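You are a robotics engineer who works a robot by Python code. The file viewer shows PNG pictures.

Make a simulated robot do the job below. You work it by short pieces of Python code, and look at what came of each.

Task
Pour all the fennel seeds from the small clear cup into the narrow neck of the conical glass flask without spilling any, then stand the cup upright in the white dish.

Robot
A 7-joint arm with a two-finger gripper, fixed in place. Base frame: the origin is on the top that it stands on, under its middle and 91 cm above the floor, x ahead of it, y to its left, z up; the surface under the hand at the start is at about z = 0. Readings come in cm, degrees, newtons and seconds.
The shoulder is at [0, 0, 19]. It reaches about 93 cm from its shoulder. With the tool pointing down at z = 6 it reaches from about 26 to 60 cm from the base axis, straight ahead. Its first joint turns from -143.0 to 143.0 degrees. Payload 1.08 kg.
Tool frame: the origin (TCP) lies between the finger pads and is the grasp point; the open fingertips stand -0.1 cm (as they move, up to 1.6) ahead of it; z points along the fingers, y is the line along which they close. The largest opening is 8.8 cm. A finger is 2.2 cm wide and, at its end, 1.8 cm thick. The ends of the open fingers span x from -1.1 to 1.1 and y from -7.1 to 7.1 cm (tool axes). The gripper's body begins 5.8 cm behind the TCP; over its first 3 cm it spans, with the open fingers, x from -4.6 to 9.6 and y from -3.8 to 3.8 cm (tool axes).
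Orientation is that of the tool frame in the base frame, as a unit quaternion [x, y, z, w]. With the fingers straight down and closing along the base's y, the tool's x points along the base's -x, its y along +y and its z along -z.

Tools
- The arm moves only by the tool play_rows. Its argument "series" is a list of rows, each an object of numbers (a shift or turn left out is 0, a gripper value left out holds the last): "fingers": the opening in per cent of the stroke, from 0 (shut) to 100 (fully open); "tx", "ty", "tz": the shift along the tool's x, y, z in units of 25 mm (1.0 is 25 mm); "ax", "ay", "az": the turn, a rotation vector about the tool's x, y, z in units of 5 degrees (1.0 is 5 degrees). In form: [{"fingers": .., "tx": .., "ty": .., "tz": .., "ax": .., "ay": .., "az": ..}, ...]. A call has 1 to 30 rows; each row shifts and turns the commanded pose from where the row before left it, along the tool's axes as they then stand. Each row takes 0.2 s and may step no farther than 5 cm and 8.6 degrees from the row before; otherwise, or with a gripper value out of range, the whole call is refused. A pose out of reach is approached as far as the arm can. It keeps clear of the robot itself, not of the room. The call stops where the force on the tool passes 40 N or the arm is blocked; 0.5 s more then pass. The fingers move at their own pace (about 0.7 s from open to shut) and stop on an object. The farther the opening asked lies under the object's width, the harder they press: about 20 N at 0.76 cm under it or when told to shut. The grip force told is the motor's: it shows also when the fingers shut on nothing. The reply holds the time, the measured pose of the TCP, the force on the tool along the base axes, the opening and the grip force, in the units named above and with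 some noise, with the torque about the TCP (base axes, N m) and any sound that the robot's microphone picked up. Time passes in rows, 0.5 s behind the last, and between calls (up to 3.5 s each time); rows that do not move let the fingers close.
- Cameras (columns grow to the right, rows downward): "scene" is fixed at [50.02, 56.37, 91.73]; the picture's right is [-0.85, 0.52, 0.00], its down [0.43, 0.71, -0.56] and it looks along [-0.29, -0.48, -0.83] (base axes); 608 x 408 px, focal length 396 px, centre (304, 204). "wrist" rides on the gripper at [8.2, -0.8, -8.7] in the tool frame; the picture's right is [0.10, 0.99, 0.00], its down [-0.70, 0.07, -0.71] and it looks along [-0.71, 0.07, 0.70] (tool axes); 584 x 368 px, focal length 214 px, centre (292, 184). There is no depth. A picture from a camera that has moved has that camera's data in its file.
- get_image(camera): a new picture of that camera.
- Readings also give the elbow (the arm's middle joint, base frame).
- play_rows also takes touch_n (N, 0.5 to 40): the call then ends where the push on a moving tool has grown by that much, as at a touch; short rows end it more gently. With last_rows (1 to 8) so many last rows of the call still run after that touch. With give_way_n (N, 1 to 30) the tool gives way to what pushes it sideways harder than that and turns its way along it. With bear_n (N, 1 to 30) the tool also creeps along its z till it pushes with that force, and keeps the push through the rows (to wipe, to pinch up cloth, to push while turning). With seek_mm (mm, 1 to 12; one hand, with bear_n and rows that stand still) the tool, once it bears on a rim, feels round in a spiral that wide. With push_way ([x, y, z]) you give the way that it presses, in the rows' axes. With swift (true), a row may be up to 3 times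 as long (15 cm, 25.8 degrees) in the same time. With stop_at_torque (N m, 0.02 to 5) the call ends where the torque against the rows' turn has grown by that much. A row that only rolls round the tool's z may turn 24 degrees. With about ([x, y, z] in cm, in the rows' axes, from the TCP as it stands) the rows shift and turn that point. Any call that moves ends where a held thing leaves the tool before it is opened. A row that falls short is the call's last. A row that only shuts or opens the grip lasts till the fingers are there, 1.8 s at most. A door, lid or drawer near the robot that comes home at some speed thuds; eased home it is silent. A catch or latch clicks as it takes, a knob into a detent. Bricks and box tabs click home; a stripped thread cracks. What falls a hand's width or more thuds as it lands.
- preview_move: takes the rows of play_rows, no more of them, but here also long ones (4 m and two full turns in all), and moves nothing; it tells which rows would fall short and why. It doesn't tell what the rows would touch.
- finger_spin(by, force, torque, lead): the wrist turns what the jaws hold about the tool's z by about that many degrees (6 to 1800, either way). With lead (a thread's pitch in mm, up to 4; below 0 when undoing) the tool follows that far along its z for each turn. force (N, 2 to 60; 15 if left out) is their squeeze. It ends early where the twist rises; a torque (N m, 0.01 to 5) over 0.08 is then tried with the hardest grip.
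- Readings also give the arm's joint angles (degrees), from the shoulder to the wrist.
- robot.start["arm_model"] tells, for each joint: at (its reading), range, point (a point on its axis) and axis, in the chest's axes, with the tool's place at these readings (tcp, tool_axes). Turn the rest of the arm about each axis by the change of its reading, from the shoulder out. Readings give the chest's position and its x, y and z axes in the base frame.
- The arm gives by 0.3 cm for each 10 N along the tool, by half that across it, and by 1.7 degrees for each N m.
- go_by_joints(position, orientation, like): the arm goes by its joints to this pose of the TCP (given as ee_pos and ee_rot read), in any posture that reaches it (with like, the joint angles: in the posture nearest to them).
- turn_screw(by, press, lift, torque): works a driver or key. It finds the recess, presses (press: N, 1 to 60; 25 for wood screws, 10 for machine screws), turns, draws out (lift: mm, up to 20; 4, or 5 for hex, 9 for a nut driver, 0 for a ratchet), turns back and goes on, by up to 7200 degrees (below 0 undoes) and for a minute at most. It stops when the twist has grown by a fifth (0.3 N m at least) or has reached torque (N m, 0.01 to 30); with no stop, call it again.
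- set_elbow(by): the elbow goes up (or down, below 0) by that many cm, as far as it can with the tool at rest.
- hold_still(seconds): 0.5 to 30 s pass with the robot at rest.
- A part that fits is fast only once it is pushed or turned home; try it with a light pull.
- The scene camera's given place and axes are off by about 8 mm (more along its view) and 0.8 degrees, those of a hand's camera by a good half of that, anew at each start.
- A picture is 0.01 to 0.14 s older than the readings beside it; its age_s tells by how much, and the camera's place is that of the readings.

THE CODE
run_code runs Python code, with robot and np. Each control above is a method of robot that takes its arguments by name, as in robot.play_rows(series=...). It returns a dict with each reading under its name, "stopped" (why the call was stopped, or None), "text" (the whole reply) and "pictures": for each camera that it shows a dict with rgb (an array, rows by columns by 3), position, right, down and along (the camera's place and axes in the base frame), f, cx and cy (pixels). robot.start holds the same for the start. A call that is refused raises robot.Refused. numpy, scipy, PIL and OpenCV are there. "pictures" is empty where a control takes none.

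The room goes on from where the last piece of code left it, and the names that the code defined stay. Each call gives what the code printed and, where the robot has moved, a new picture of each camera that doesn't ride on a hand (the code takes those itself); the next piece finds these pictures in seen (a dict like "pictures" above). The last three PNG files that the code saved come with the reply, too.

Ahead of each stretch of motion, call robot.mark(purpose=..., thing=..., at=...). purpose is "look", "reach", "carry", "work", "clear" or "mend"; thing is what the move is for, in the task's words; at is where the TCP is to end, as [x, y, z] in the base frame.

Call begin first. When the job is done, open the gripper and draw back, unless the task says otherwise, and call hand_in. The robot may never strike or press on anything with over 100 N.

Request:
begin()

```text
The code runs in /workdir/runs/start0.
t: 0.0
ee_pos: [26.5, 20.33, 46.35]
ee_rot: [0.0, 1.0, 0.0, 0.0]
contact_force: [0.3, -0.5, -1.0]
wrist_torque: [-0.02, -0.04, 0.01]
width: 8.81
gripper_force: 0.0
joint angles: [-37.1, 2.9, -0.3, 16.6, 0.6, 34.9, 37.3]
elbow: [11.38, 8.51, 67.34]
chest position: [-0.01, 0.1, 27.54]
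chest axes: [[1.0, 0.0, 0.0], [0.0, 1.0, 0.0], [0.0, 0.0, 1.0]]
at 0 s; pictures: scene
```

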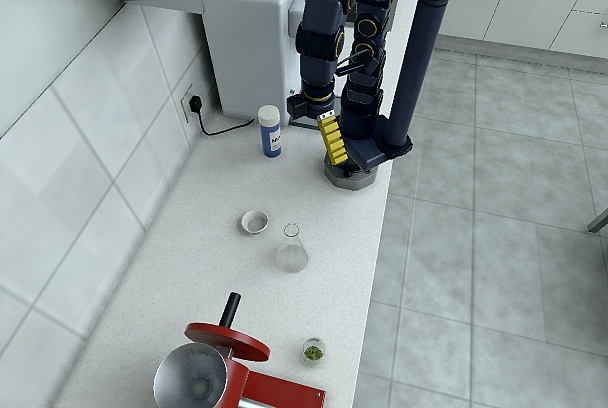

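```python
from PIL import Image
import json
print({k:v for k,v in robot.start.items() if k not in('pictures','text')})
s=robot.get_image(camera='scene'); w=robot.get_image(camera='wrist')
print(s.keys())
S=s['pictures']['scene']; W=w['pictures']['wrist']
for P in (S,W): print({k:v for k,v in P.items() if k!='rgb'})
def save(P,name,box=None,sc=2):
    im=Image.fromarray(np.asarray(P['rgb']).astype(np.uint8))
    if box: im=im.crop(box)
    im=im.resize((im.width*sc,im.height*sc),Image.LANCZOS); im.save(name)
save(S,'s.png',(220,190,360,390),6); save(W,'w.png',None,2)
save(S,'s_all.png',None,2)
```

```text
{'stopped': None, 't': 0.0, 'ee_pos': [26.5, 20.33, 46.35], 'ee_rot': [0.0, 1.0, 0.0, 0.0], 'contact_force': [0.3, -0.5, -1.0], 'wrist_torque': [-0.02, -0.04, 0.01], 'width': 8.81, 'gripper_force': 0.0, 'joint angles': [-37.1, 2.9, -0.3, 16.6, 0.6, 34.9, 37.3], 'elbow': [11.38, 8.51, 67.34], 'chest position': [-0.01, 0.1, 27.54], 'chest axes': [[1.0, 0.0, 0.0], [0.0, 1.0, 0.0], [0.0, 0.0, 1.0]], 'arm_model': {'at': [-37.12, 2.94, -0.27, 16.6, 0.55, 34.92, 37.34], 'range': [[-141.0, 141.0], [-24.0, 37.0], [-36.0, 36.0], [-17.0, 37.0], [-164.0, 164.0], [-39.0, 39.0], [-172.0, 172.0]], 'point': [[0.0, 0.0, -8.5], [0.69, 0.52, 11.18], [2.04, 1.58, 22.26], [11.35, 8.85, 39.94], [15.66, 12.14, 41.37], [26.52, 20.42, 36.21], [26.52, 20.42, 30.21]], 'axis': [[0.0, 0.0, -1.0], [-1.8104, 2.3921, 0.0], [1.5759, 1.1926, -0.307], [-2.4184, 3.1859, -0.0369], [0.7688, 0.5865, 0.2547], [-1.8197, 2.3851, 0.0002], [0.0, 0.0001, -1.0]], 'slides': [False, False, False, False, False, False, False], 'tcp': [26.52, 20.43, 18.72], 'tool_axes': [[-1.0, 0.0, 0.0], [0.0, 1.0, 0.0001], [0.0, 0.0001, -1.0]]}}
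dict_keys(['stopped', 'text', 'taken', 'pictures'])
{'position': array([50.02, 56.37, 91.73]), 'right': array([-0.8539,  0.5204,  0.    ]), 'down': array([ 0.43  ,  0.7056, -0.5632]), 'along': array([-0.2931, -0.4809, -0.8263]), 'f': 396.5, 'cx': 304.0, 'cy': 204.0, 'age_s': 0.039}
{'position': array([18.27, 19.67, 54.95]), 'right': array([-1.032e-01,  9.947e-01, -5.000e-04]), 'down': array([0.7009, 0.0731, 0.7095]), 'along': array([ 0.7058,  0.0729, -0.7047]), 'f': 213.6, 'cx': 292.0, 'cy': 184.0, 'age_s': 0.03}
at 0 s; pictures: s.png, w.png, s_all.png
```

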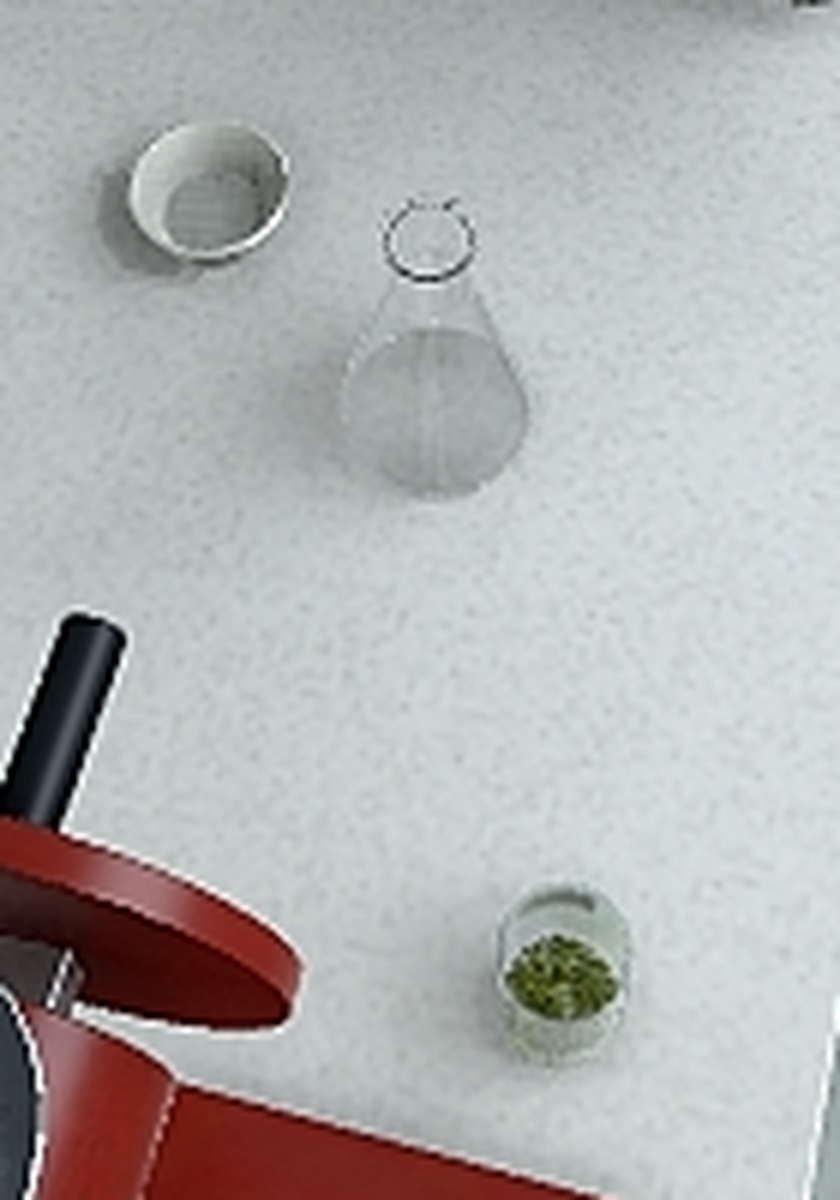

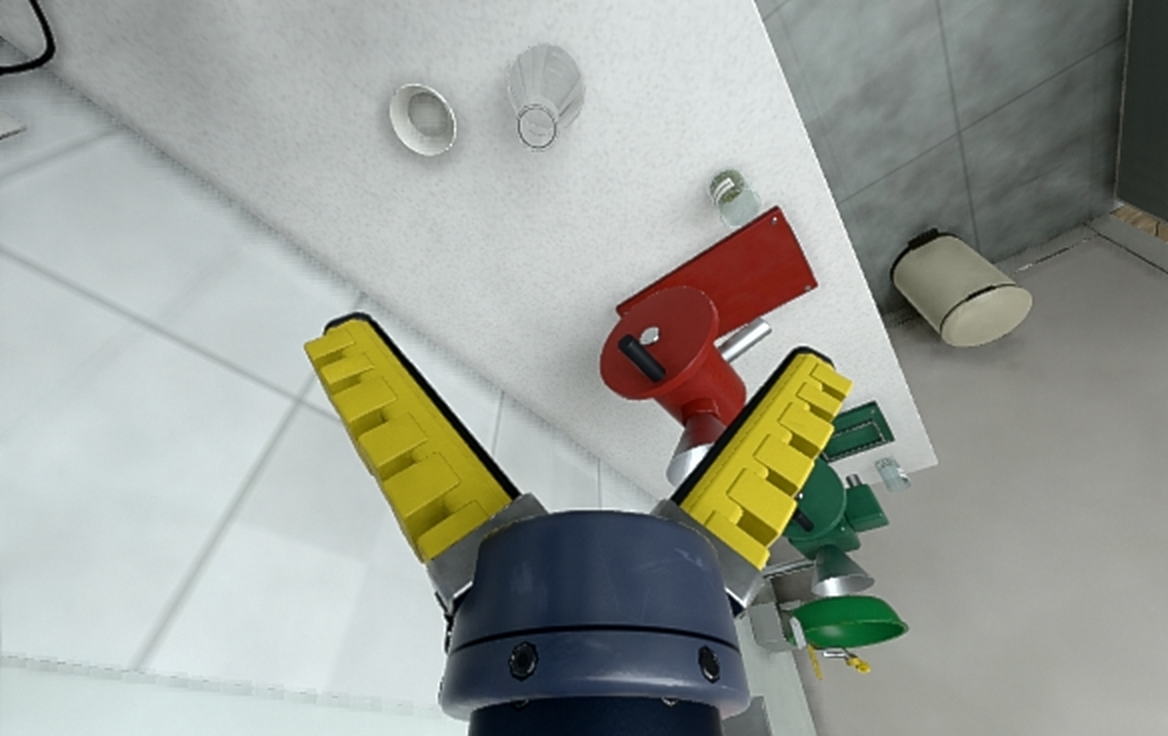

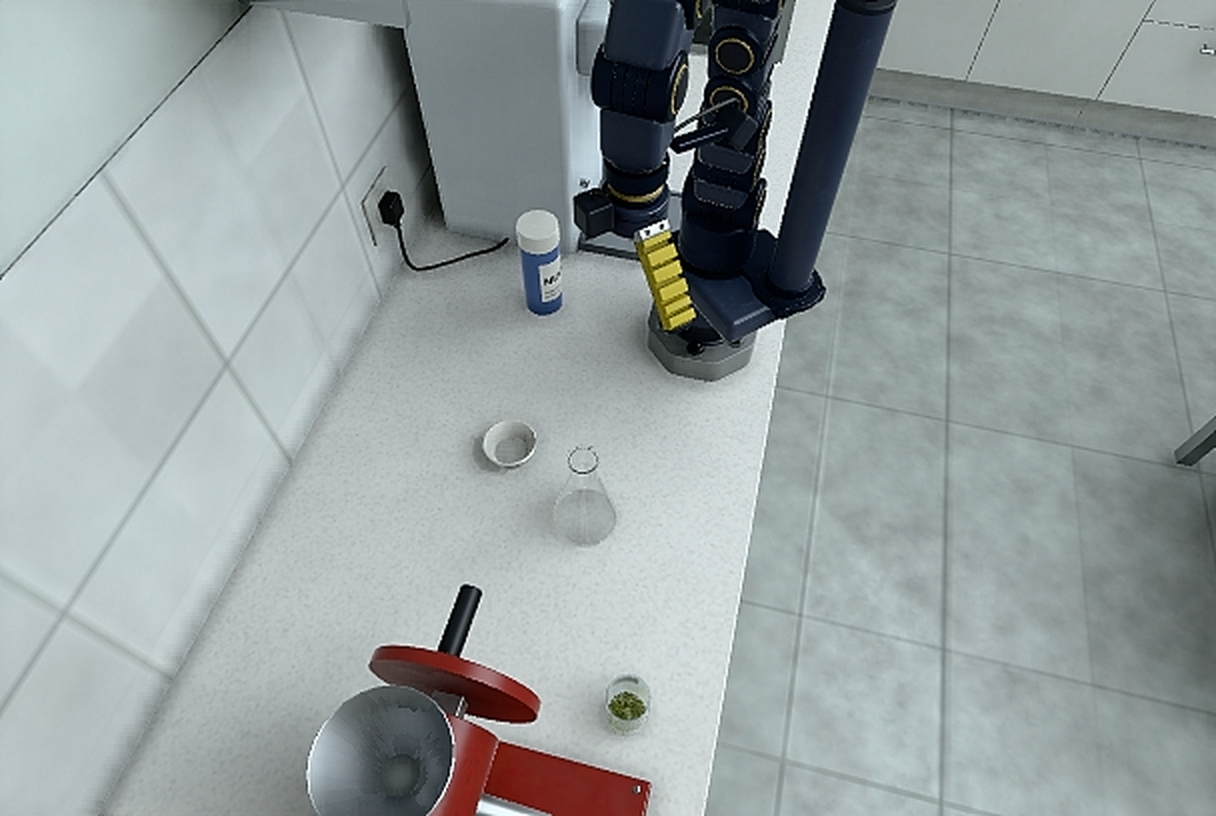

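```python
def grab(cam,n=8):
    Ps=[robot.get_image(camera=cam)['pictures'][cam] for _ in range(n)]
    P=dict(Ps[-1]); P['rgb']=np.mean([np.asarray(p['rgb'],float) for p in Ps],0); return P
S0=grab('scene'); W0=grab('wrist')
def ray(P,u,v):
    d=np.array(P['along'])+np.array(P['right'])*(u-P['cx'])/P['f']+np.array(P['down'])*(v-P['cy'])/P['f']
    return np.array(P['position'],float), d/np.linalg.norm(d)
def onz(P,u,v,z=0):
    o,d=ray(P,u,v); return o+d*(z-o[2])/d[2]
def proj(P,X):
    X=np.atleast_2d(X)-np.array(P['position']); z=X@np.array(P['along'])
    return np.stack([P['cx']+P['f']*(X@np.array(P['right']))/z,P['cy']+P['f']*(X@np.array(P['down']))/z],1)
def tri(obs):
    A=np.zeros((3,3));b=np.zeros(3)
    for P,u,v in obs:
        o,d=ray(P,u,v); M=np.eye(3)-np.outer(d,d);A+=M;b+=M@o
    X=np.linalg.solve(A,b)
    return X,[round(float(np.linalg.norm(np.cross(X-ray(P,u,v)[0],ray(P,u,v)[1]))),2) for P,u,v in obs]
save(W0,'a.png',(185,10,305,90),10)
save(W0,'b.png',(340,70,400,125),16)
save(S0,'c.png',(285,325,345,380),16)
```

```text
at 0 s; pictures: a.png, b.png, c.png
```

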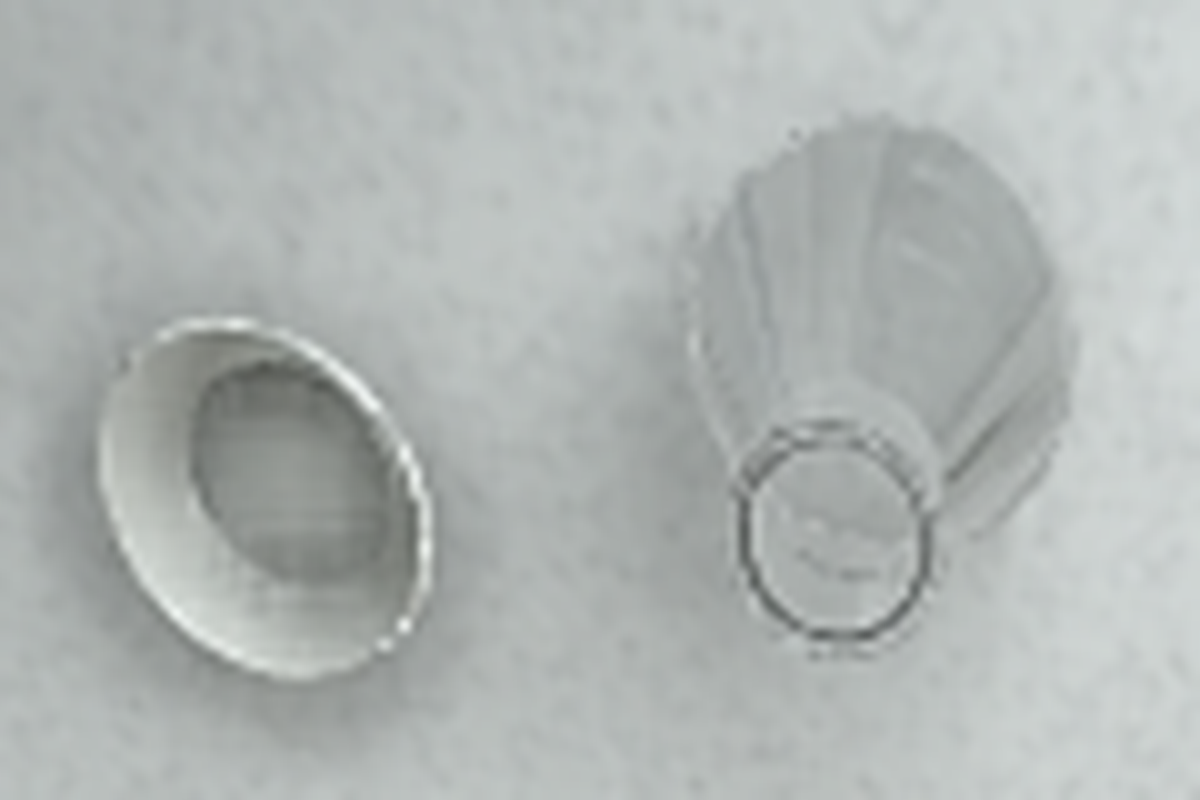

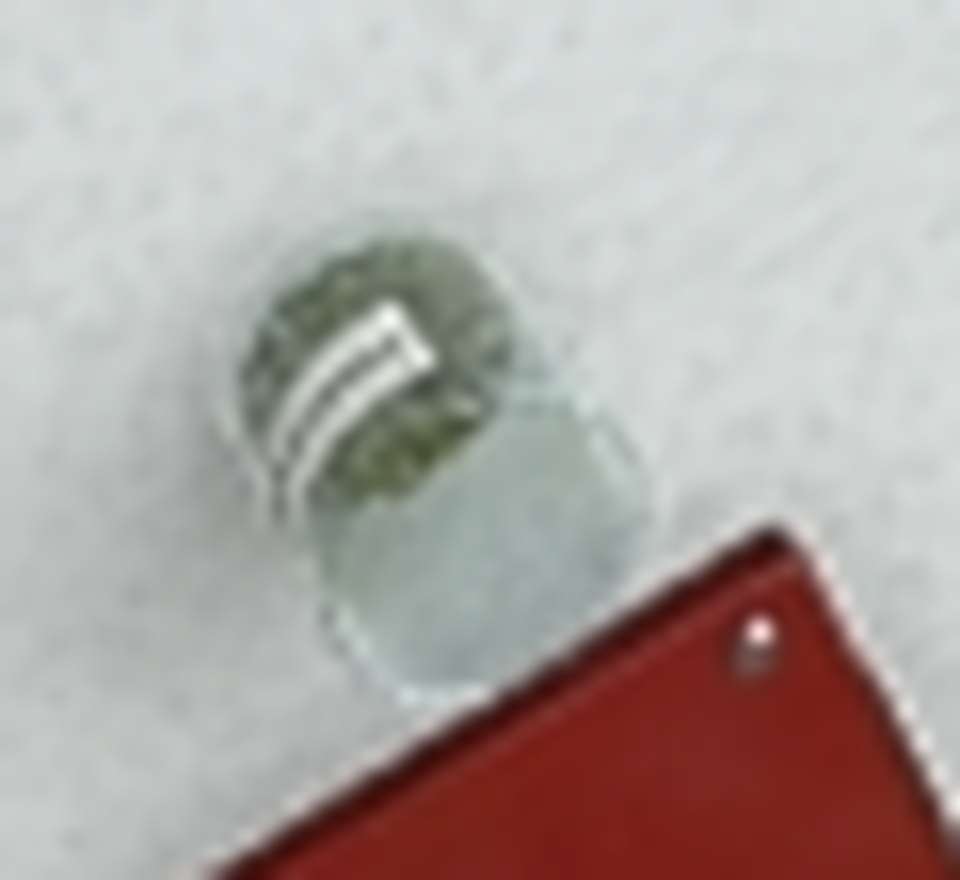

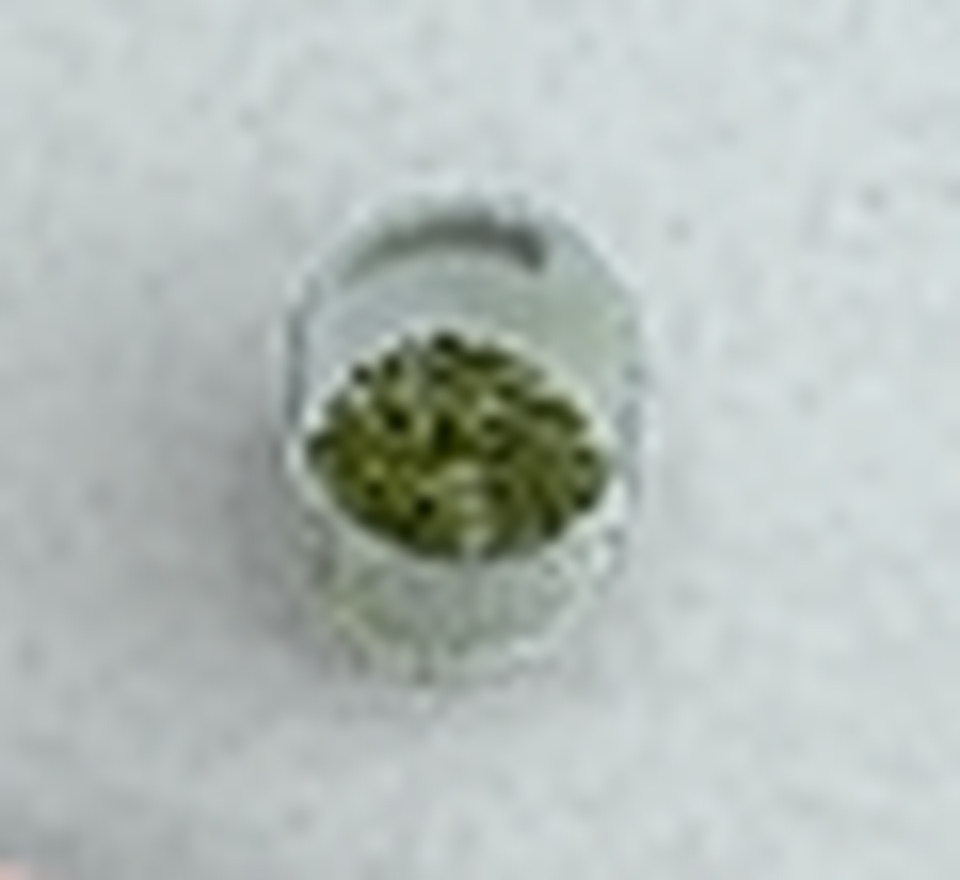

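```python
np.set_printoptions(precision=2,suppress=True)
print('mouth',tri([(S0,220+430/6,190+242/6),(W0,185+83.5,10+53.6)]))
print('flask base',tri([(S0,220+435/6,190+412/6),(W0,185+88,10+34)]))
print('dish rim',tri([(S0,220+210/6,190+190/6),(W0,185+26.5,10+50)]))
print('dish floor',tri([(S0,220+214/6,190+214/6),(W0,185+29.3,10+47)]))
print('cup rim',tri([(S0,285+468/16,325+378/16),(W0,340+485/16,70+545/16)]))
print('cup base',tri([(S0,285+450/16,325+530/16),(W0,340+380/16,70+370/16)]))
print('bolt',tri([(S0,639/2,790/2),(W0,340+755/16,70+645/16)]))
print('plate corner',tri([(S0,650/2,783/2),(W0,340+780/16,70+550/16)]))
print('handle end',tri([(S0,471/2,592/2),(W0,627/2,343/2)]))
print('wheel',tri([(S0,455/2,678/2),(W0,657/2,340/2)]))
for p in [(800,200),(706,810)]: print('edge',onz(S0,p[0]/2,p[1]/2))
for p in [(390,280),(120,800)]: print('wall',onz(S0,p[0]/2,p[1]/2))
print('bottle',onz(S0,545/2,305/2))
print('base',onz(S0,700/2,345/2))
print(onz(S0,285+450/16,325+530/16),onz(W0,340+380/16,70+370/16))
print(onz(S0,220+435/6,190+412/6),onz(W0,185+88,10+34))
save(S0,'c.png',(230,200,320,285),12)
save(W0,'b.png',(280,70,480,350),4)
```

```text
mouth (array([29.38, 17.07, 16.56]), [0.13, 0.13])
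flask base (array([29.55, 16.97,  2.75]), [0.18, 0.18])
dish rim (array([33.07,  4.59,  5.98]), [0.03, 0.03])
dish floor (array([33.06,  4.61,  3.98]), [0.02, 0.02])
cup rim (array([37.43, 39.34,  8.75]), [0.2, 0.2])
cup base (array([37.69, 39.54,  2.11]), [0.21, 0.21])
bolt (array([40.67, 46.47,  3.53]), [0.32, 0.32])
plate corner (array([39.32, 46.45,  3.06]), [0.33, 0.33])
handle end (array([46.69, 26.97, 22.56]), [0.03, 0.03])
wheel (array([51.15, 31.54, 16.79]), [0.33, 0.33])
edge [-32.8  -16.62   0.  ]
edge [35.12 51.51  0.  ]
wall [ 34.08 -35.67   0.  ]
wall [86.97 18.81  0.  ]
bottle [ 15.78 -18.4    0.  ]
base [-0.02  0.43  0.  ]
[37.24 39.29  0.  ] [38.63 40.19 -0.  ]
[28.81 15.91  0.  ] [30.28 16.69  0.  ]
at 0 s; pictures: c.png, b.png
```

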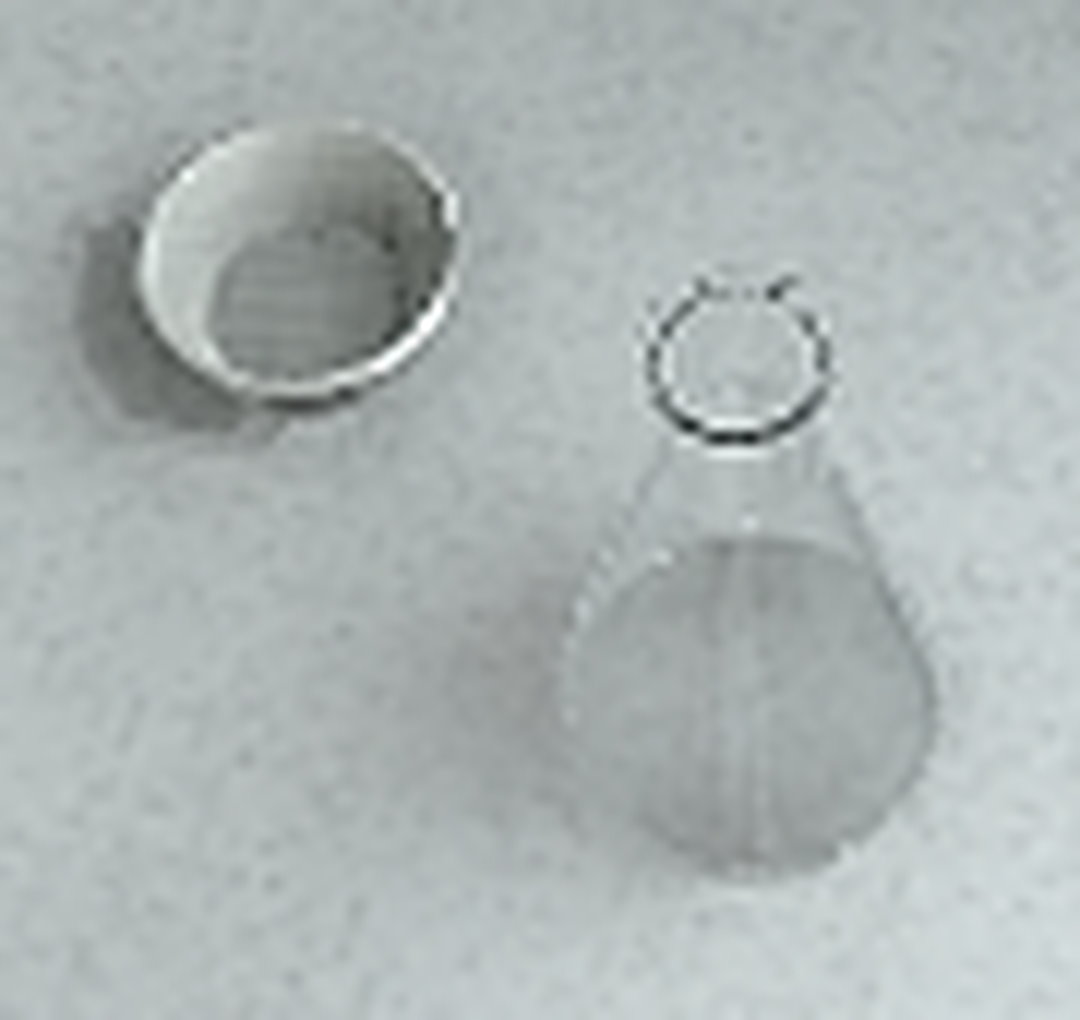

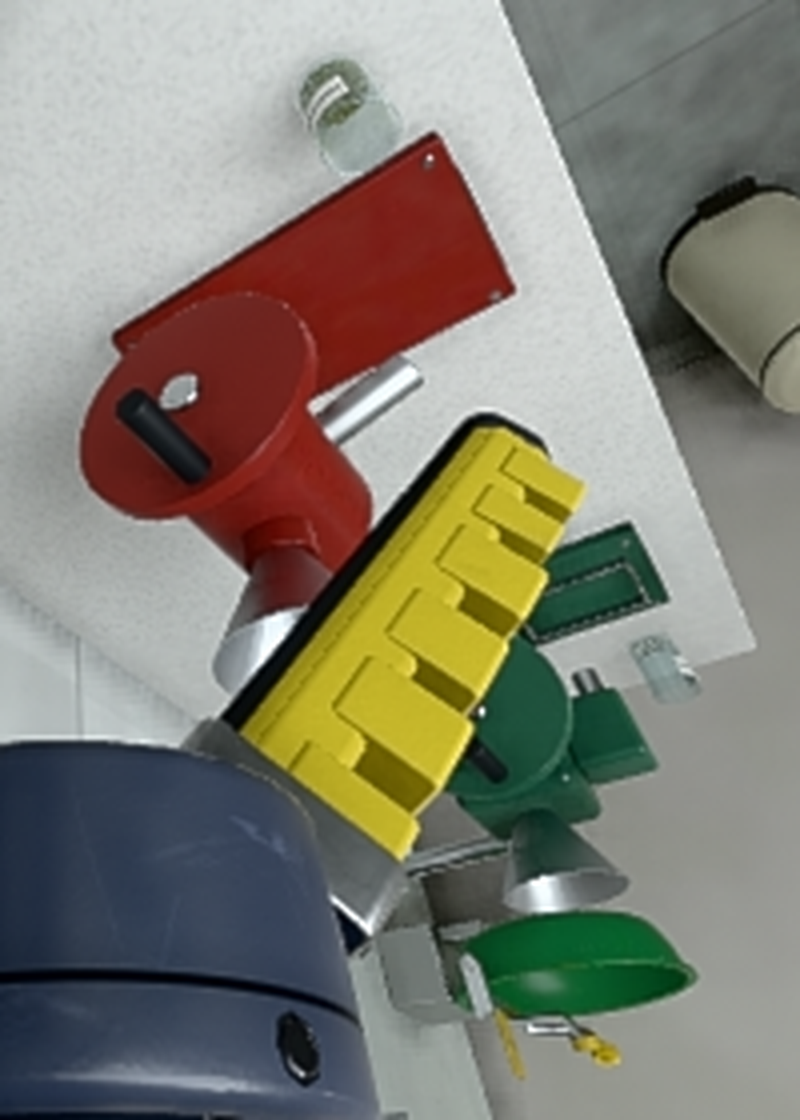

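```python
from scipy.spatial.transform import Rotation as Rot, Slerp
from scipy.optimize import least_squares
def Rtool(yaw,pitch):
    y,p=np.radians([yaw,pitch]); h=np.array([np.cos(y),np.sin(y),0]);up=np.array([0,0,1.])
    z=h*np.cos(p)-up*np.sin(p); x=h*np.sin(p)+up*np.cos(p)
    return np.stack([x,np.cross(z,x),z],1)
print(Rtool(180,90))
def mkrows(p0,R0,poses,fing=None):
    rows=[];p=np.array(p0,float);R=R0
    for i,(q,Q) in enumerate(poses):
        t=R.T@(np.array(q)-p)/2.5; a=np.degrees(Rot.from_matrix(R.T@Q).as_rotvec())/5
        r=dict(tx=t[0],ty=t[1],tz=t[2],ax=a[0],ay=a[1],az=a[2]); r={k:float(v) for k,v in r.items()}
        if fing is not None and fing[i] is not None: r['fingers']=float(fing[i])
        rows.append(r);p=np.array(q,float);R=Q
    return rows
cp=np.array(robot.start['ee_pos']);cR=Rot.from_quat(robot.start['ee_rot']).as_matrix()
poses=[([27,32,32],Rtool(250,65)),([31,46,14],Rtool(315,32)),([37.6,39.5,4],Rtool(315,32)),([35,36,16],Rtool(310,32)),([27.5,20,14],Rtool(295,75)),([28,19.4,17],Rtool(295,122)),([29,18,18],Rtool(295,160)),([33,16,23],Rtool(270,90)),([33,4.6,12],Rtool(232,32)),([33,4.6,4.5],Rtool(232,32))]
r=robot.preview_move(series=mkrows(cp,cR,poses)); print(r)
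# finger geometry
def intool(P,p,R):
    Q=dict(P);Q['position']=R.T@(np.array(P['position'])-p)
    for k in('right','down','along'):Q[k]=R.T@np.array(P[k])
    return Q
WT=intool(W0,cp,cR)
for u,v in [(520,497),(672,503),(368,317),(797,350)]:
    o,d=ray(WT,u/2,v/2); print(o+d*(1.1-o[0])/d[0])
```

```text
[[-1.  0. -0.]
 [ 0.  1.  0.]
 [ 0.  0. -1.]]
{'stopped': None, 'text': 'would fall short: row 2, 3 (row 2: joint 6 at its end (1 is at the shoulder); short by 21.1 cm and 66.0 degrees; another posture of the arm reaches the last pose)', 'would fall short': 'row 2, 3 (row 2: joint 6 at its end (1 is at the shoulder); short by 21.1 cm and 66.0 degrees; another posture of the arm reaches the last pose)', 'pictures': {}}
[ 1.1  -1.07 -4.85]
[ 1.1   1.71 -4.82]
[ 1.1  -5.3  -0.26]
[ 1.1   5.8  -0.21]
at 0 s; pictures: scene
```

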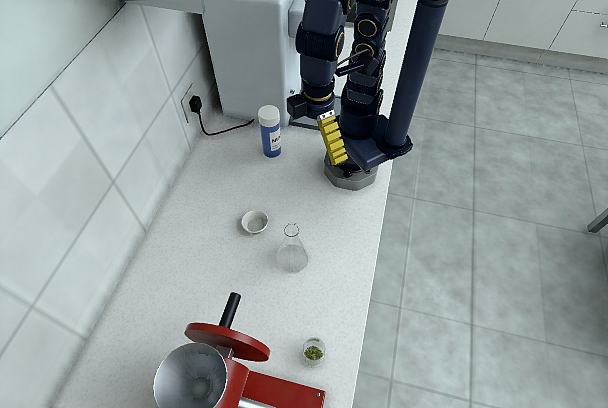

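```python
AM=robot.start['arm_model'];q0=np.array(AM['at']);rng=np.array(AM['range']);ch=np.array([0,0,27.6])
PT=np.array(AM['point'])+ch;AX=np.array(AM['axis']);T0=np.array(AM['tcp'])+ch;R00=np.array(AM['tool_axes']).T
def fk(q,pts=False):
    R=np.eye(3);t=np.zeros(3);out=[]
    for i in range(7):
        out.append(R@PT[i]+t)
        Ri=Rot.from_rotvec(AX[i]*np.radians(q[i]-q0[i])).as_matrix()
        t=R@(PT[i]-Ri@PT[i])+t;R=R@Ri
    if pts: return np.array(out+[R@T0+t])
    return R@T0+t,R@R00
mult=np.linalg.norm(AX,axis=1)
def ik(p,R,qs,w=0.002):
    def f(q):
        a,B=fk(q); return np.r_[a-p,np.degrees(Rot.from_matrix(B@R.T).as_rotvec())*.5,w*(q-qs)*mult]
    r=least_squares(f,np.clip(qs,rng[:,0]+.01,rng[:,1]-.01),bounds=(rng[:,0],rng[:,1]),max_nfev=60)
    return r.x,np.linalg.norm(r.fun[:6])
def lin(p0,R0,p1,R1,n):
    sl=Slerp([0,1],Rot.from_matrix([R0,R1])); return [(np.array(p0)+(np.array(p1)-p0)*s,sl(s).as_matrix()) for s in np.linspace(0,1,n+1)[1:]]
for name,p,yaws in [('cup',[37.6,39.5,4.2],[300,315,330,345,360,375]),('dish',[33,4.6,4.6],[225,240,255,270,300,330])]:
  for yaw in yaws:
    for j5 in (-80,80):
        qs=np.array([-50,15,0,20,j5,25,-45.]);q,e=ik(np.array(p),Rtool(yaw,15),qs)
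        if e<3: print(name,yaw,q,round(e,2),fk(q,1)[3],fk(q,1)[5])
```

```text
cup 360 [-61.74  36.12  -6.66   4.05 -89.25  22.98 -58.65] 2.53 [ 8.61 25.45 20.84] [19.94 37.27 10.36]
cup 375 [ -58.65   35.73   -6.41    9.   -110.63   20.19  -37.48] 0.01 [10.32 25.21 21.36] [21.28 35.13  8.73]
dish 255 [-40.11  33.18   1.74   5.84 -43.38  39.   -37.16] 1.87 [23.24 18.08 24.91] [35.91 20.08 10.3 ]
dish 255 [-40.09  33.17   1.73   5.84 -43.38  39.   -37.16] 1.87 [23.24 18.08 24.91] [35.91 20.08 10.3 ]
dish 270 [-41.93  33.16  -0.25   8.01 -48.77  36.16 -35.57] 0.0 [21.79 19.84 24.92] [33.01 21.49  9.13]
dish 270 [-39.05  33.07  -2.03   8.17 -48.49  36.29 -34.7 ] 0.0 [22.02 19.66 25.06] [33.01 21.49  9.13]
dish 300 [-54.01  31.84   1.18  18.35 -65.96  26.37 -10.56] 0.0 [18.45 24.09 26.93] [24.56 19.24  9.13]
dish 300 [-34.67  31.63 -12.28  18.2  -59.15  27.71 -10.16] 0.0 [19.07 22.96 27.4 ] [24.56 19.24  9.13]
dish 330 [-46.89  33.44  -7.92  28.15 -94.59  26.14  33.42] 0.0 [15.64 24.45 24.64] [18.37 13.06  9.13]
dish 330 [-16.07  33.38 -29.59  25.81 -78.37  26.41  20.48] 0.0 [14.68 21.49 26.25] [18.37 13.06  9.13]
at 0 s; pictures: none, as the robot has not moved
```

```python
def pv(poses): return robot.preview_move(series=mkrows(cp,cR,poses))['text']
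cup=np.array([37.6,39.5,4.2])
for pitch in (15,22,30,40):
  for yaw in (330,345,360,375,390):
    R=Rtool(yaw,pitch)
    pre=cup-R[:,2]*7+[0,0,3]
    poses=[([26,30,38],Rtool(260,80)),([27,36,28],Rtool(330,55)),(pre,R),(cup,R)]
    print(pitch,yaw,pv(poses))
```

```text
15 330 every row is in reach
15 345 every row is in reach
15 360 every row is in reach
15 375 every row is in reach
15 390 would fall short: row 3 (row 3: the arm would meet the robot's body; short by 11.5 cm and 42.0 degrees; another posture of the arm reaches the last pose)
22 330 every row is in reach
22 345 every row is in reach
22 360 every row is in reach
22 375 every row is in reach
22 390 would fall short: row 3 (row 3: the arm would meet the robot's body; short by 9.9 cm and 36.0 degrees; another posture of the arm reaches the last pose)
30 330 every row is in reach
30 345 every row is in reach
30 360 every row is in reach
30 375 every row is in reach
30 390 would fall short: row 3 (row 3: the arm would meet the robot's body; short by 7.9 cm and 28.0 degrees; another posture of the arm reaches the last pose)
40 330 every row is in reach
40 345 every row is in reach
40 360 every row is in reach
40 375 every row is in reach
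40 390 would fall short: row 3 (row 3: the arm would meet the robot's body; short by 5.8 cm and 20.0 degrees; another posture of the arm reaches the last pose)
at 0 s; pictures: scene
```

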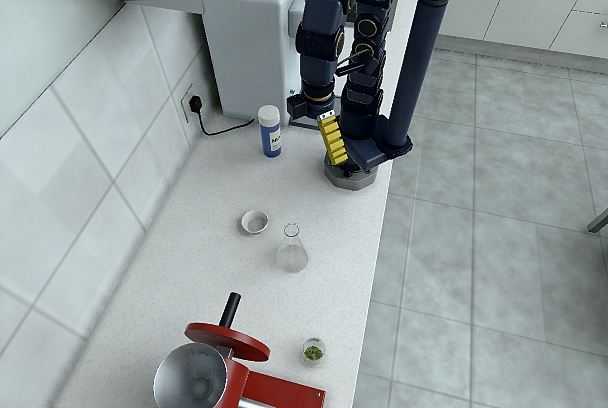

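```python
R=Rtool(340,15);pre=cup-R[:,2]*7+[0,0,2]
base=[([26.5,27,38],Rtool(250,75)),([27,35,26],Rtool(320,45)),(pre,R),(cup,R),(cup+[-1,-2,10],R)]
mouth=np.array([29.4,17,14.]);dish=np.array([33,4.6,4.6])
def pourpose(yaw,th,p=15,lipT=None):
    Q=Rtool(yaw,p+th); lipT=Rtool(0,p).T@np.array([2.6,0,2.4])
    h=np.array([np.cos(np.radians(yaw)),np.sin(np.radians(yaw)),0])
    return mouth-h*.8+[0,0,.8]-Q@lipT,Q
for py in (285,300,315,330,340):
  for dy in (335,345):
    ps=base+[pourpose(py,t) for t in (30,60,90,125)]+[(np.array([29,15,22]),Rtool(py,90)),(np.array([32,6,18]),Rtool(dy,25)),(dish+[0,0,6],Rtool(dy,15)),(dish,Rtool(dy,15)),(dish-Rtool(dy,15)[:,2]*4+[0,0,2],Rtool(dy,15))]
    try: print(py,dy,pv(ps))
    except Exception as e: print(e)
```

```text
285 335 would fall short: row 11, 12, 13, 14 (row 11: the arm would meet the robot's body; short by 5.5 cm and 42.0 degrees; another posture of the arm reaches the last pose)
285 345 would fall short: row 11, 12, 13, 14 (row 11: the arm would meet the robot's body; short by 5.9 cm and 49.0 degrees; no clear posture reaches the last pose from here; it does with the tool turned by [0.0, -11.0, 10.0] degrees about the base axes)
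300 335 would fall short: row 11, 12, 13, 14 (row 11: the arm would meet the robot's body; short by 5.7 cm and 40.0 degrees; another posture of the arm reaches the last pose)
300 345 would fall short: row 11, 12, 13, 14 (row 11: the arm would meet the robot's body; short by 5.9 cm and 45.0 degrees; no clear posture reaches the last pose from here; it does with the tool turned by [0.0, -11.0, 10.0] degrees about the base axes)
315 335 would fall short: row 11, 12, 13, 14 (row 11: the arm would meet the robot's body; short by 5.6 cm and 37.0 degrees; another posture of the arm reaches the last pose)
315 345 would fall short: row 11, 12, 13, 14 (row 11: joint 4 at its end (1 is at the shoulder); short by 5.8 cm and 40.0 degrees; no clear posture reaches the last pose from here; it does with the tool turned by [0.0, -11.0, 10.0] degrees about the base axes)
330 335 would fall short: row 11, 12, 13, 14 (row 11: joint 4 at its end (1 is at the shoulder); short by 5.6 cm and 36.0 degrees; another posture of the arm reaches the last pose)
330 345 would fall short: row 11, 12, 13, 14 (row 11: joint 4 at its end (1 is at the shoulder); short by 6.1 cm and 39.0 degrees; no clear posture reaches the last pose from here; it does with the tool turned by [0.0, -11.0, 10.0] degrees about the base axes)
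340 335 would fall short: row 6, 11, 12, 13, 14 (row 6: the arm would meet the robot's body; short by 3.2 cm and 4.0 degrees; another posture of the arm reaches the last pose)
340 345 would fall short: row 6, 11, 12, 13, 14 (row 6: the arm would meet the robot's body; short by 3.2 cm and 4.0 degrees; no clear posture reaches the last pose from here; it does with the tool turned by [0.0, -11.0, 10.0] degrees about the base axes)
at 0 s; pictures: scene
```

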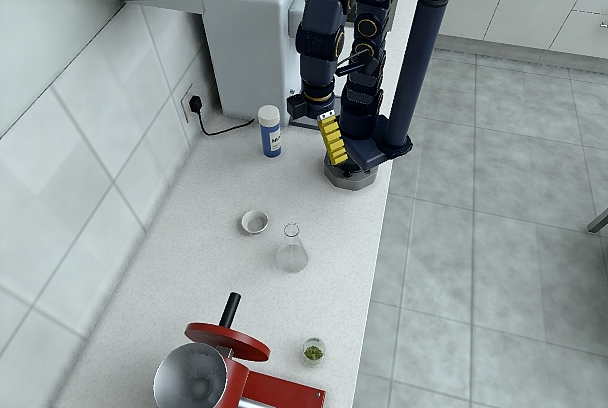

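```python
py=305
for p in (15,25):
  for dy in (45,60,75,90,105,120):
    ps=base+[pourpose(py,t) for t in (30,60,90,125)]+[(np.array([32,12,24]),Rtool(270,110)),(np.array([34,8,24]),Rtool(180,90)),(np.array([34,5,19]),Rtool(100,55)),(dish+[0,0,6],Rtool(dy,p)),(dish,Rtool(dy,p)),(dish-Rtool(dy,p)[:,2]*6+[0,0,2],Rtool(dy,p))]
    try: print(p,dy,pv(ps))
    except Exception as e: print(e)
for p in (15,25,35):
  for dy in (230,245,320,328):
    ps=base+[pourpose(py,t) for t in (30,60,90,125)]+[(np.array([32,14,24]),Rtool(py,90)),(dish+[0,0,6],Rtool(dy,p+15)),(dish,Rtool(dy,p))]
    try: print(p,dy,pv(ps))
    except Exception as e: print(e)
```

```text
15 45 would fall short: row 13 (row 13: joint 4 at its end (1 is at the shoulder); short by 0.6 cm and 5.0 degrees; another posture of the arm reaches the last pose)
15 60 every row is in reach
15 75 every row is in reach
15 90 every row is in reach
15 105 every row is in reach
15 120 every row is in reach
25 45 would fall short: row 13, 14, 15 (row 13: joint 4 at its end (1 is at the shoulder); short by 2.4 cm and 18.0 degrees; no clear posture reaches the last pose from here; it does with the tool turned by [4.0, 4.0, 14.0] degrees about the base axes)
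25 60 every row is in reach
25 75 every row is in reach
25 90 every row is in reach
25 105 every row is in reach
25 120 every row is in reach
15 230 would fall short: row 12 (row 12: joint 6 at its end (1 is at the shoulder); short by 0.4 cm and 1.0 degrees; no clear posture reaches the last pose from here; it does with the tool turned by [-2.0, -3.0, 14.0] degrees about the base axes)
15 245 every row is in reach
15 320 would fall short: row 11 (row 11: joint 4 at its end (1 is at the shoulder); short by 2.7 cm and 10.0 degrees; another posture of the arm reaches the last pose)
15 328 would fall short: row 11, 12 (row 11: joint 4 at its end (1 is at the shoulder); short by 5.7 cm and 22.0 degrees; another posture of the arm reaches the last pose)
25 230 every row is in reach
25 245 every row is in reach
25 320 would fall short: row 11 (row 11: joint 4 at its end (1 is at the shoulder); short by 2.1 cm and 7.0 degrees; another posture of the arm reaches the last pose)
25 328 would fall short: row 11, 12 (row 11: joint 4 at its end (1 is at the shoulder); short by 4.8 cm and 16.0 degrees; another posture of the arm reaches the last pose)
35 230 every row is in reach
35 245 every row is in reach
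35 320 would fall short: row 11 (row 11: joint 4 at its end (1 is at the shoulder); short by 1.1 cm and 3.0 degrees; another posture of the arm reaches the last pose)
35 328 would fall short: row 11, 12 (row 11: joint 4 at its end (1 is at the shoulder); short by 3.5 cm and 10.0 degrees; another posture of the arm reaches the last pose)
at 0 s; pictures: scene
```

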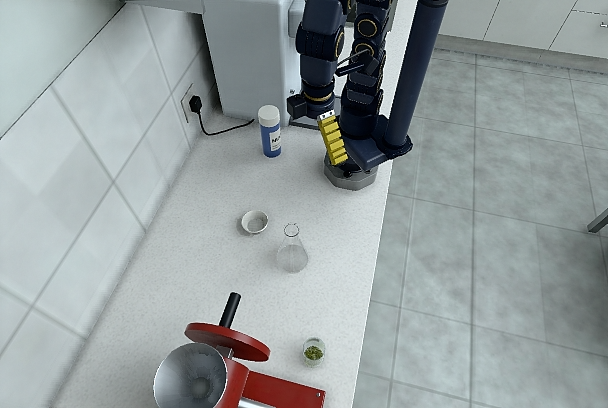

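```python
from scipy.interpolate import CubicSpline, PchipInterpolator
from scipy.spatial.transform import RotationSpline
def timed(fn,dl=2.5,da=7.0,ramp=3):
    ss=np.linspace(0,1,401);P=[fn(s) for s in ss]
    c=[0]
    for (a,A),(b,B) in zip(P[:-1],P[1:]):
        c.append(c[-1]+max(np.linalg.norm(b-a)/dl,np.degrees(Rot.from_matrix(A.T@B).magnitude())/da,1e-9))
    c=np.array(c);n=1
    while True:
        k=np.arange(n);v=np.minimum(1,np.minimum((k+.8)/ramp,(n-k-.2)/ramp))
        if v.sum()>=c[-1]:break
        n+=1
    return [fn(np.interp(x,c,ss)) for x in np.cumsum(v)/v.sum()*c[-1]]
def yp_path(wps):
    w=np.array(wps,float);d=np.r_[0,np.cumsum(np.maximum(np.linalg.norm(np.diff(w[:,:3],axis=0),axis=1)/2.5,np.linalg.norm(np.diff(w[:,3:],axis=0),axis=1)/7))];d/=d[-1]
    sp=PchipInterpolator(d,w)
    return lambda s:(sp(s)[:3],Rtool(*sp(s)[3:]))
log=[]
def go(poses,fing=None,check=True,**kw):
    global cp,cR,last
    rows=mkrows(cp,cR,poses,fing)
    if check:
        t=robot.preview_move(series=rows)['text']
        if 'every row is in reach' not in t: print('NOT RUN',t);return None
    r=robot.play_rows(series=rows,**kw);last=r
    cp,cR=np.array(poses[-1][0],float),poses[-1][1]
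    mp=np.array(r['ee_pos']);mR=Rot.from_quat(r['ee_rot']).as_matrix()
    print(len(rows),'rows',r['text']);print('err',mp-cp,np.degrees(Rot.from_matrix(mR@cR.T).as_rotvec()))
    if r['stopped']: cp,cR=mp,mR
    return r
views=[dict(W=W0,S=S0,p=np.array(robot.start['ee_pos']),R=Rot.from_quat(robot.start['ee_rot']).as_matrix())]
def snap(n=8):
    v=dict(W=grab('wrist',n),S=grab('scene',n),p=np.array(last['ee_pos']),R=Rot.from_quat(last['ee_rot']).as_matrix());views.append(v);return v
P1=timed(yp_path([[26.5,20.33,46.35,180,90],[26.5,27,37,255,74],[27.5,36,23,322,42]]),da=7.5)
R=Rtool(340,15);pre=cup-R[:,2]*7+[0,0,1]
P2=timed(yp_path([[27.5,36,23,322,42],[28.6,41,13,336,22],[*pre,340,15]]))
print(len(P1),len(P2),pv(P1[1::2]+P1[-1:]+P2+[(cup,R)]))
robot.mark(purpose='reach',thing='small clear cup',at=[37.6,39.5,4.2])
r=go(P1)
if r:
    v=snap();save(v['W'],'w.png',None,2)
```

```text
23 10 every row is in reach
23 rows t: 5.0
ee_pos: [27.44, 36.08, 22.75]
ee_rot: [0.864, -0.298, 0.383, 0.133]
contact_force: [-0.1, 0.3, 0.7]
wrist_torque: [0.02, 0.0, 0.04]
width: 8.81
gripper_force: 0.1
joint angles: [-56.3, 16.5, -16.1, 16.8, -22.0, 27.6, -56.9]
elbow: [7.69, 32.32, 48.23]
joints allow a turn about the tool's z of: [230.0, -120.0]
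chest position: [-0.01, 0.1, 27.54]
chest axes: [[1.0, 0.0, 0.0], [0.0, 1.0, 0.0], [0.0, 0.0, 1.0]]
err [-0.06  0.08 -0.25] [ 0.03  0.18 -0.1 ]
at 5 s; pictures: scene, w.png
```

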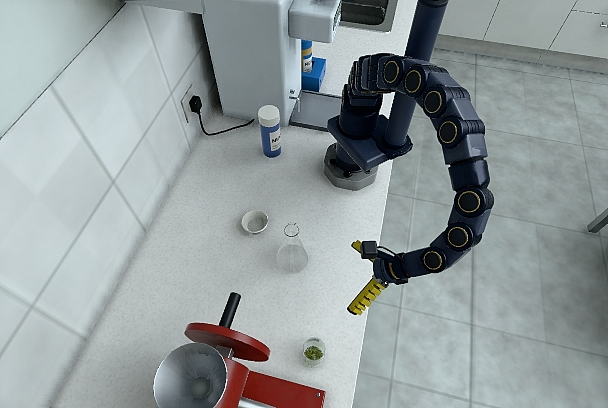

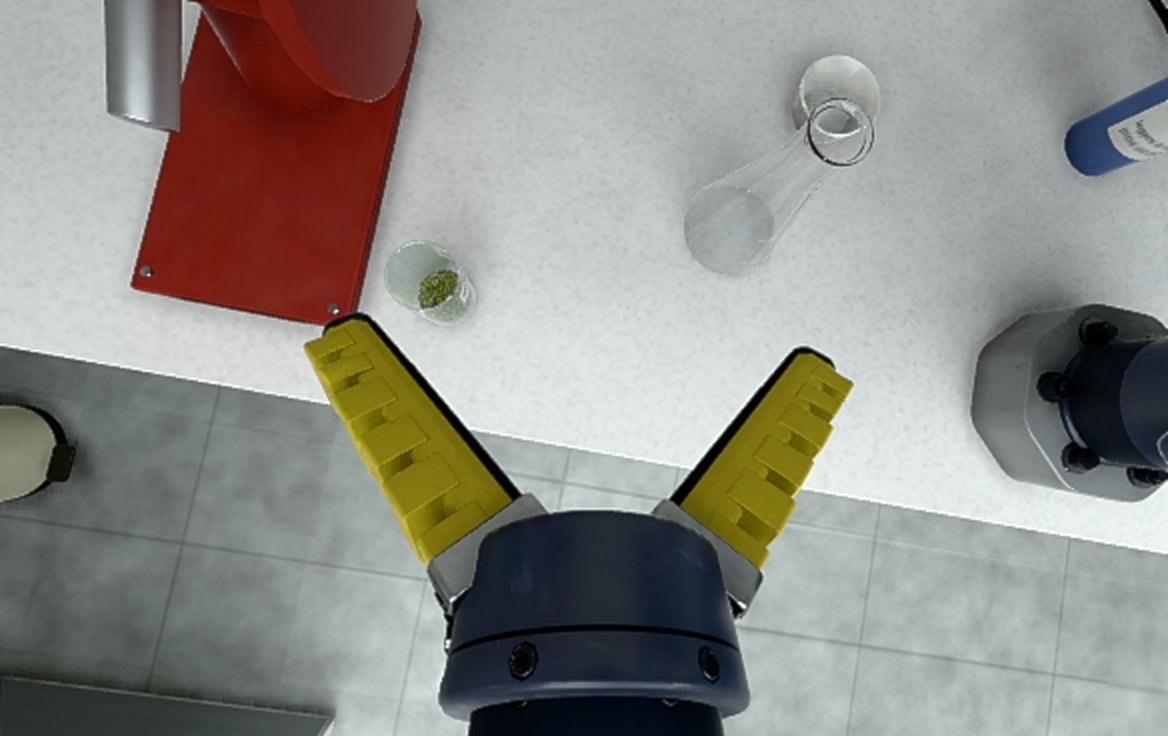

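```python
W1=views[1]['W'];S1=views[1]['S']
print({k:v for k,v in W1.items() if k!='rgb'})
save(W1,'a.png',(335,20,445,145),9)
save(W1,'b.png',(155,110,245,170),12)
save(S1,'c.png',(290,230,410,408),6)
```

```text
{'position': array([27.19, 37.46, 34.71]), 'right': array([-0.56, -0.83,  0.08]), 'down': array([-0.83,  0.56, -0.04]), 'along': array([-0.01, -0.09, -1.  ]), 'f': 213.6, 'cx': 292.0, 'cy': 184.0, 'age_s': 0.021}
at 5 s; pictures: a.png, b.png, c.png
```

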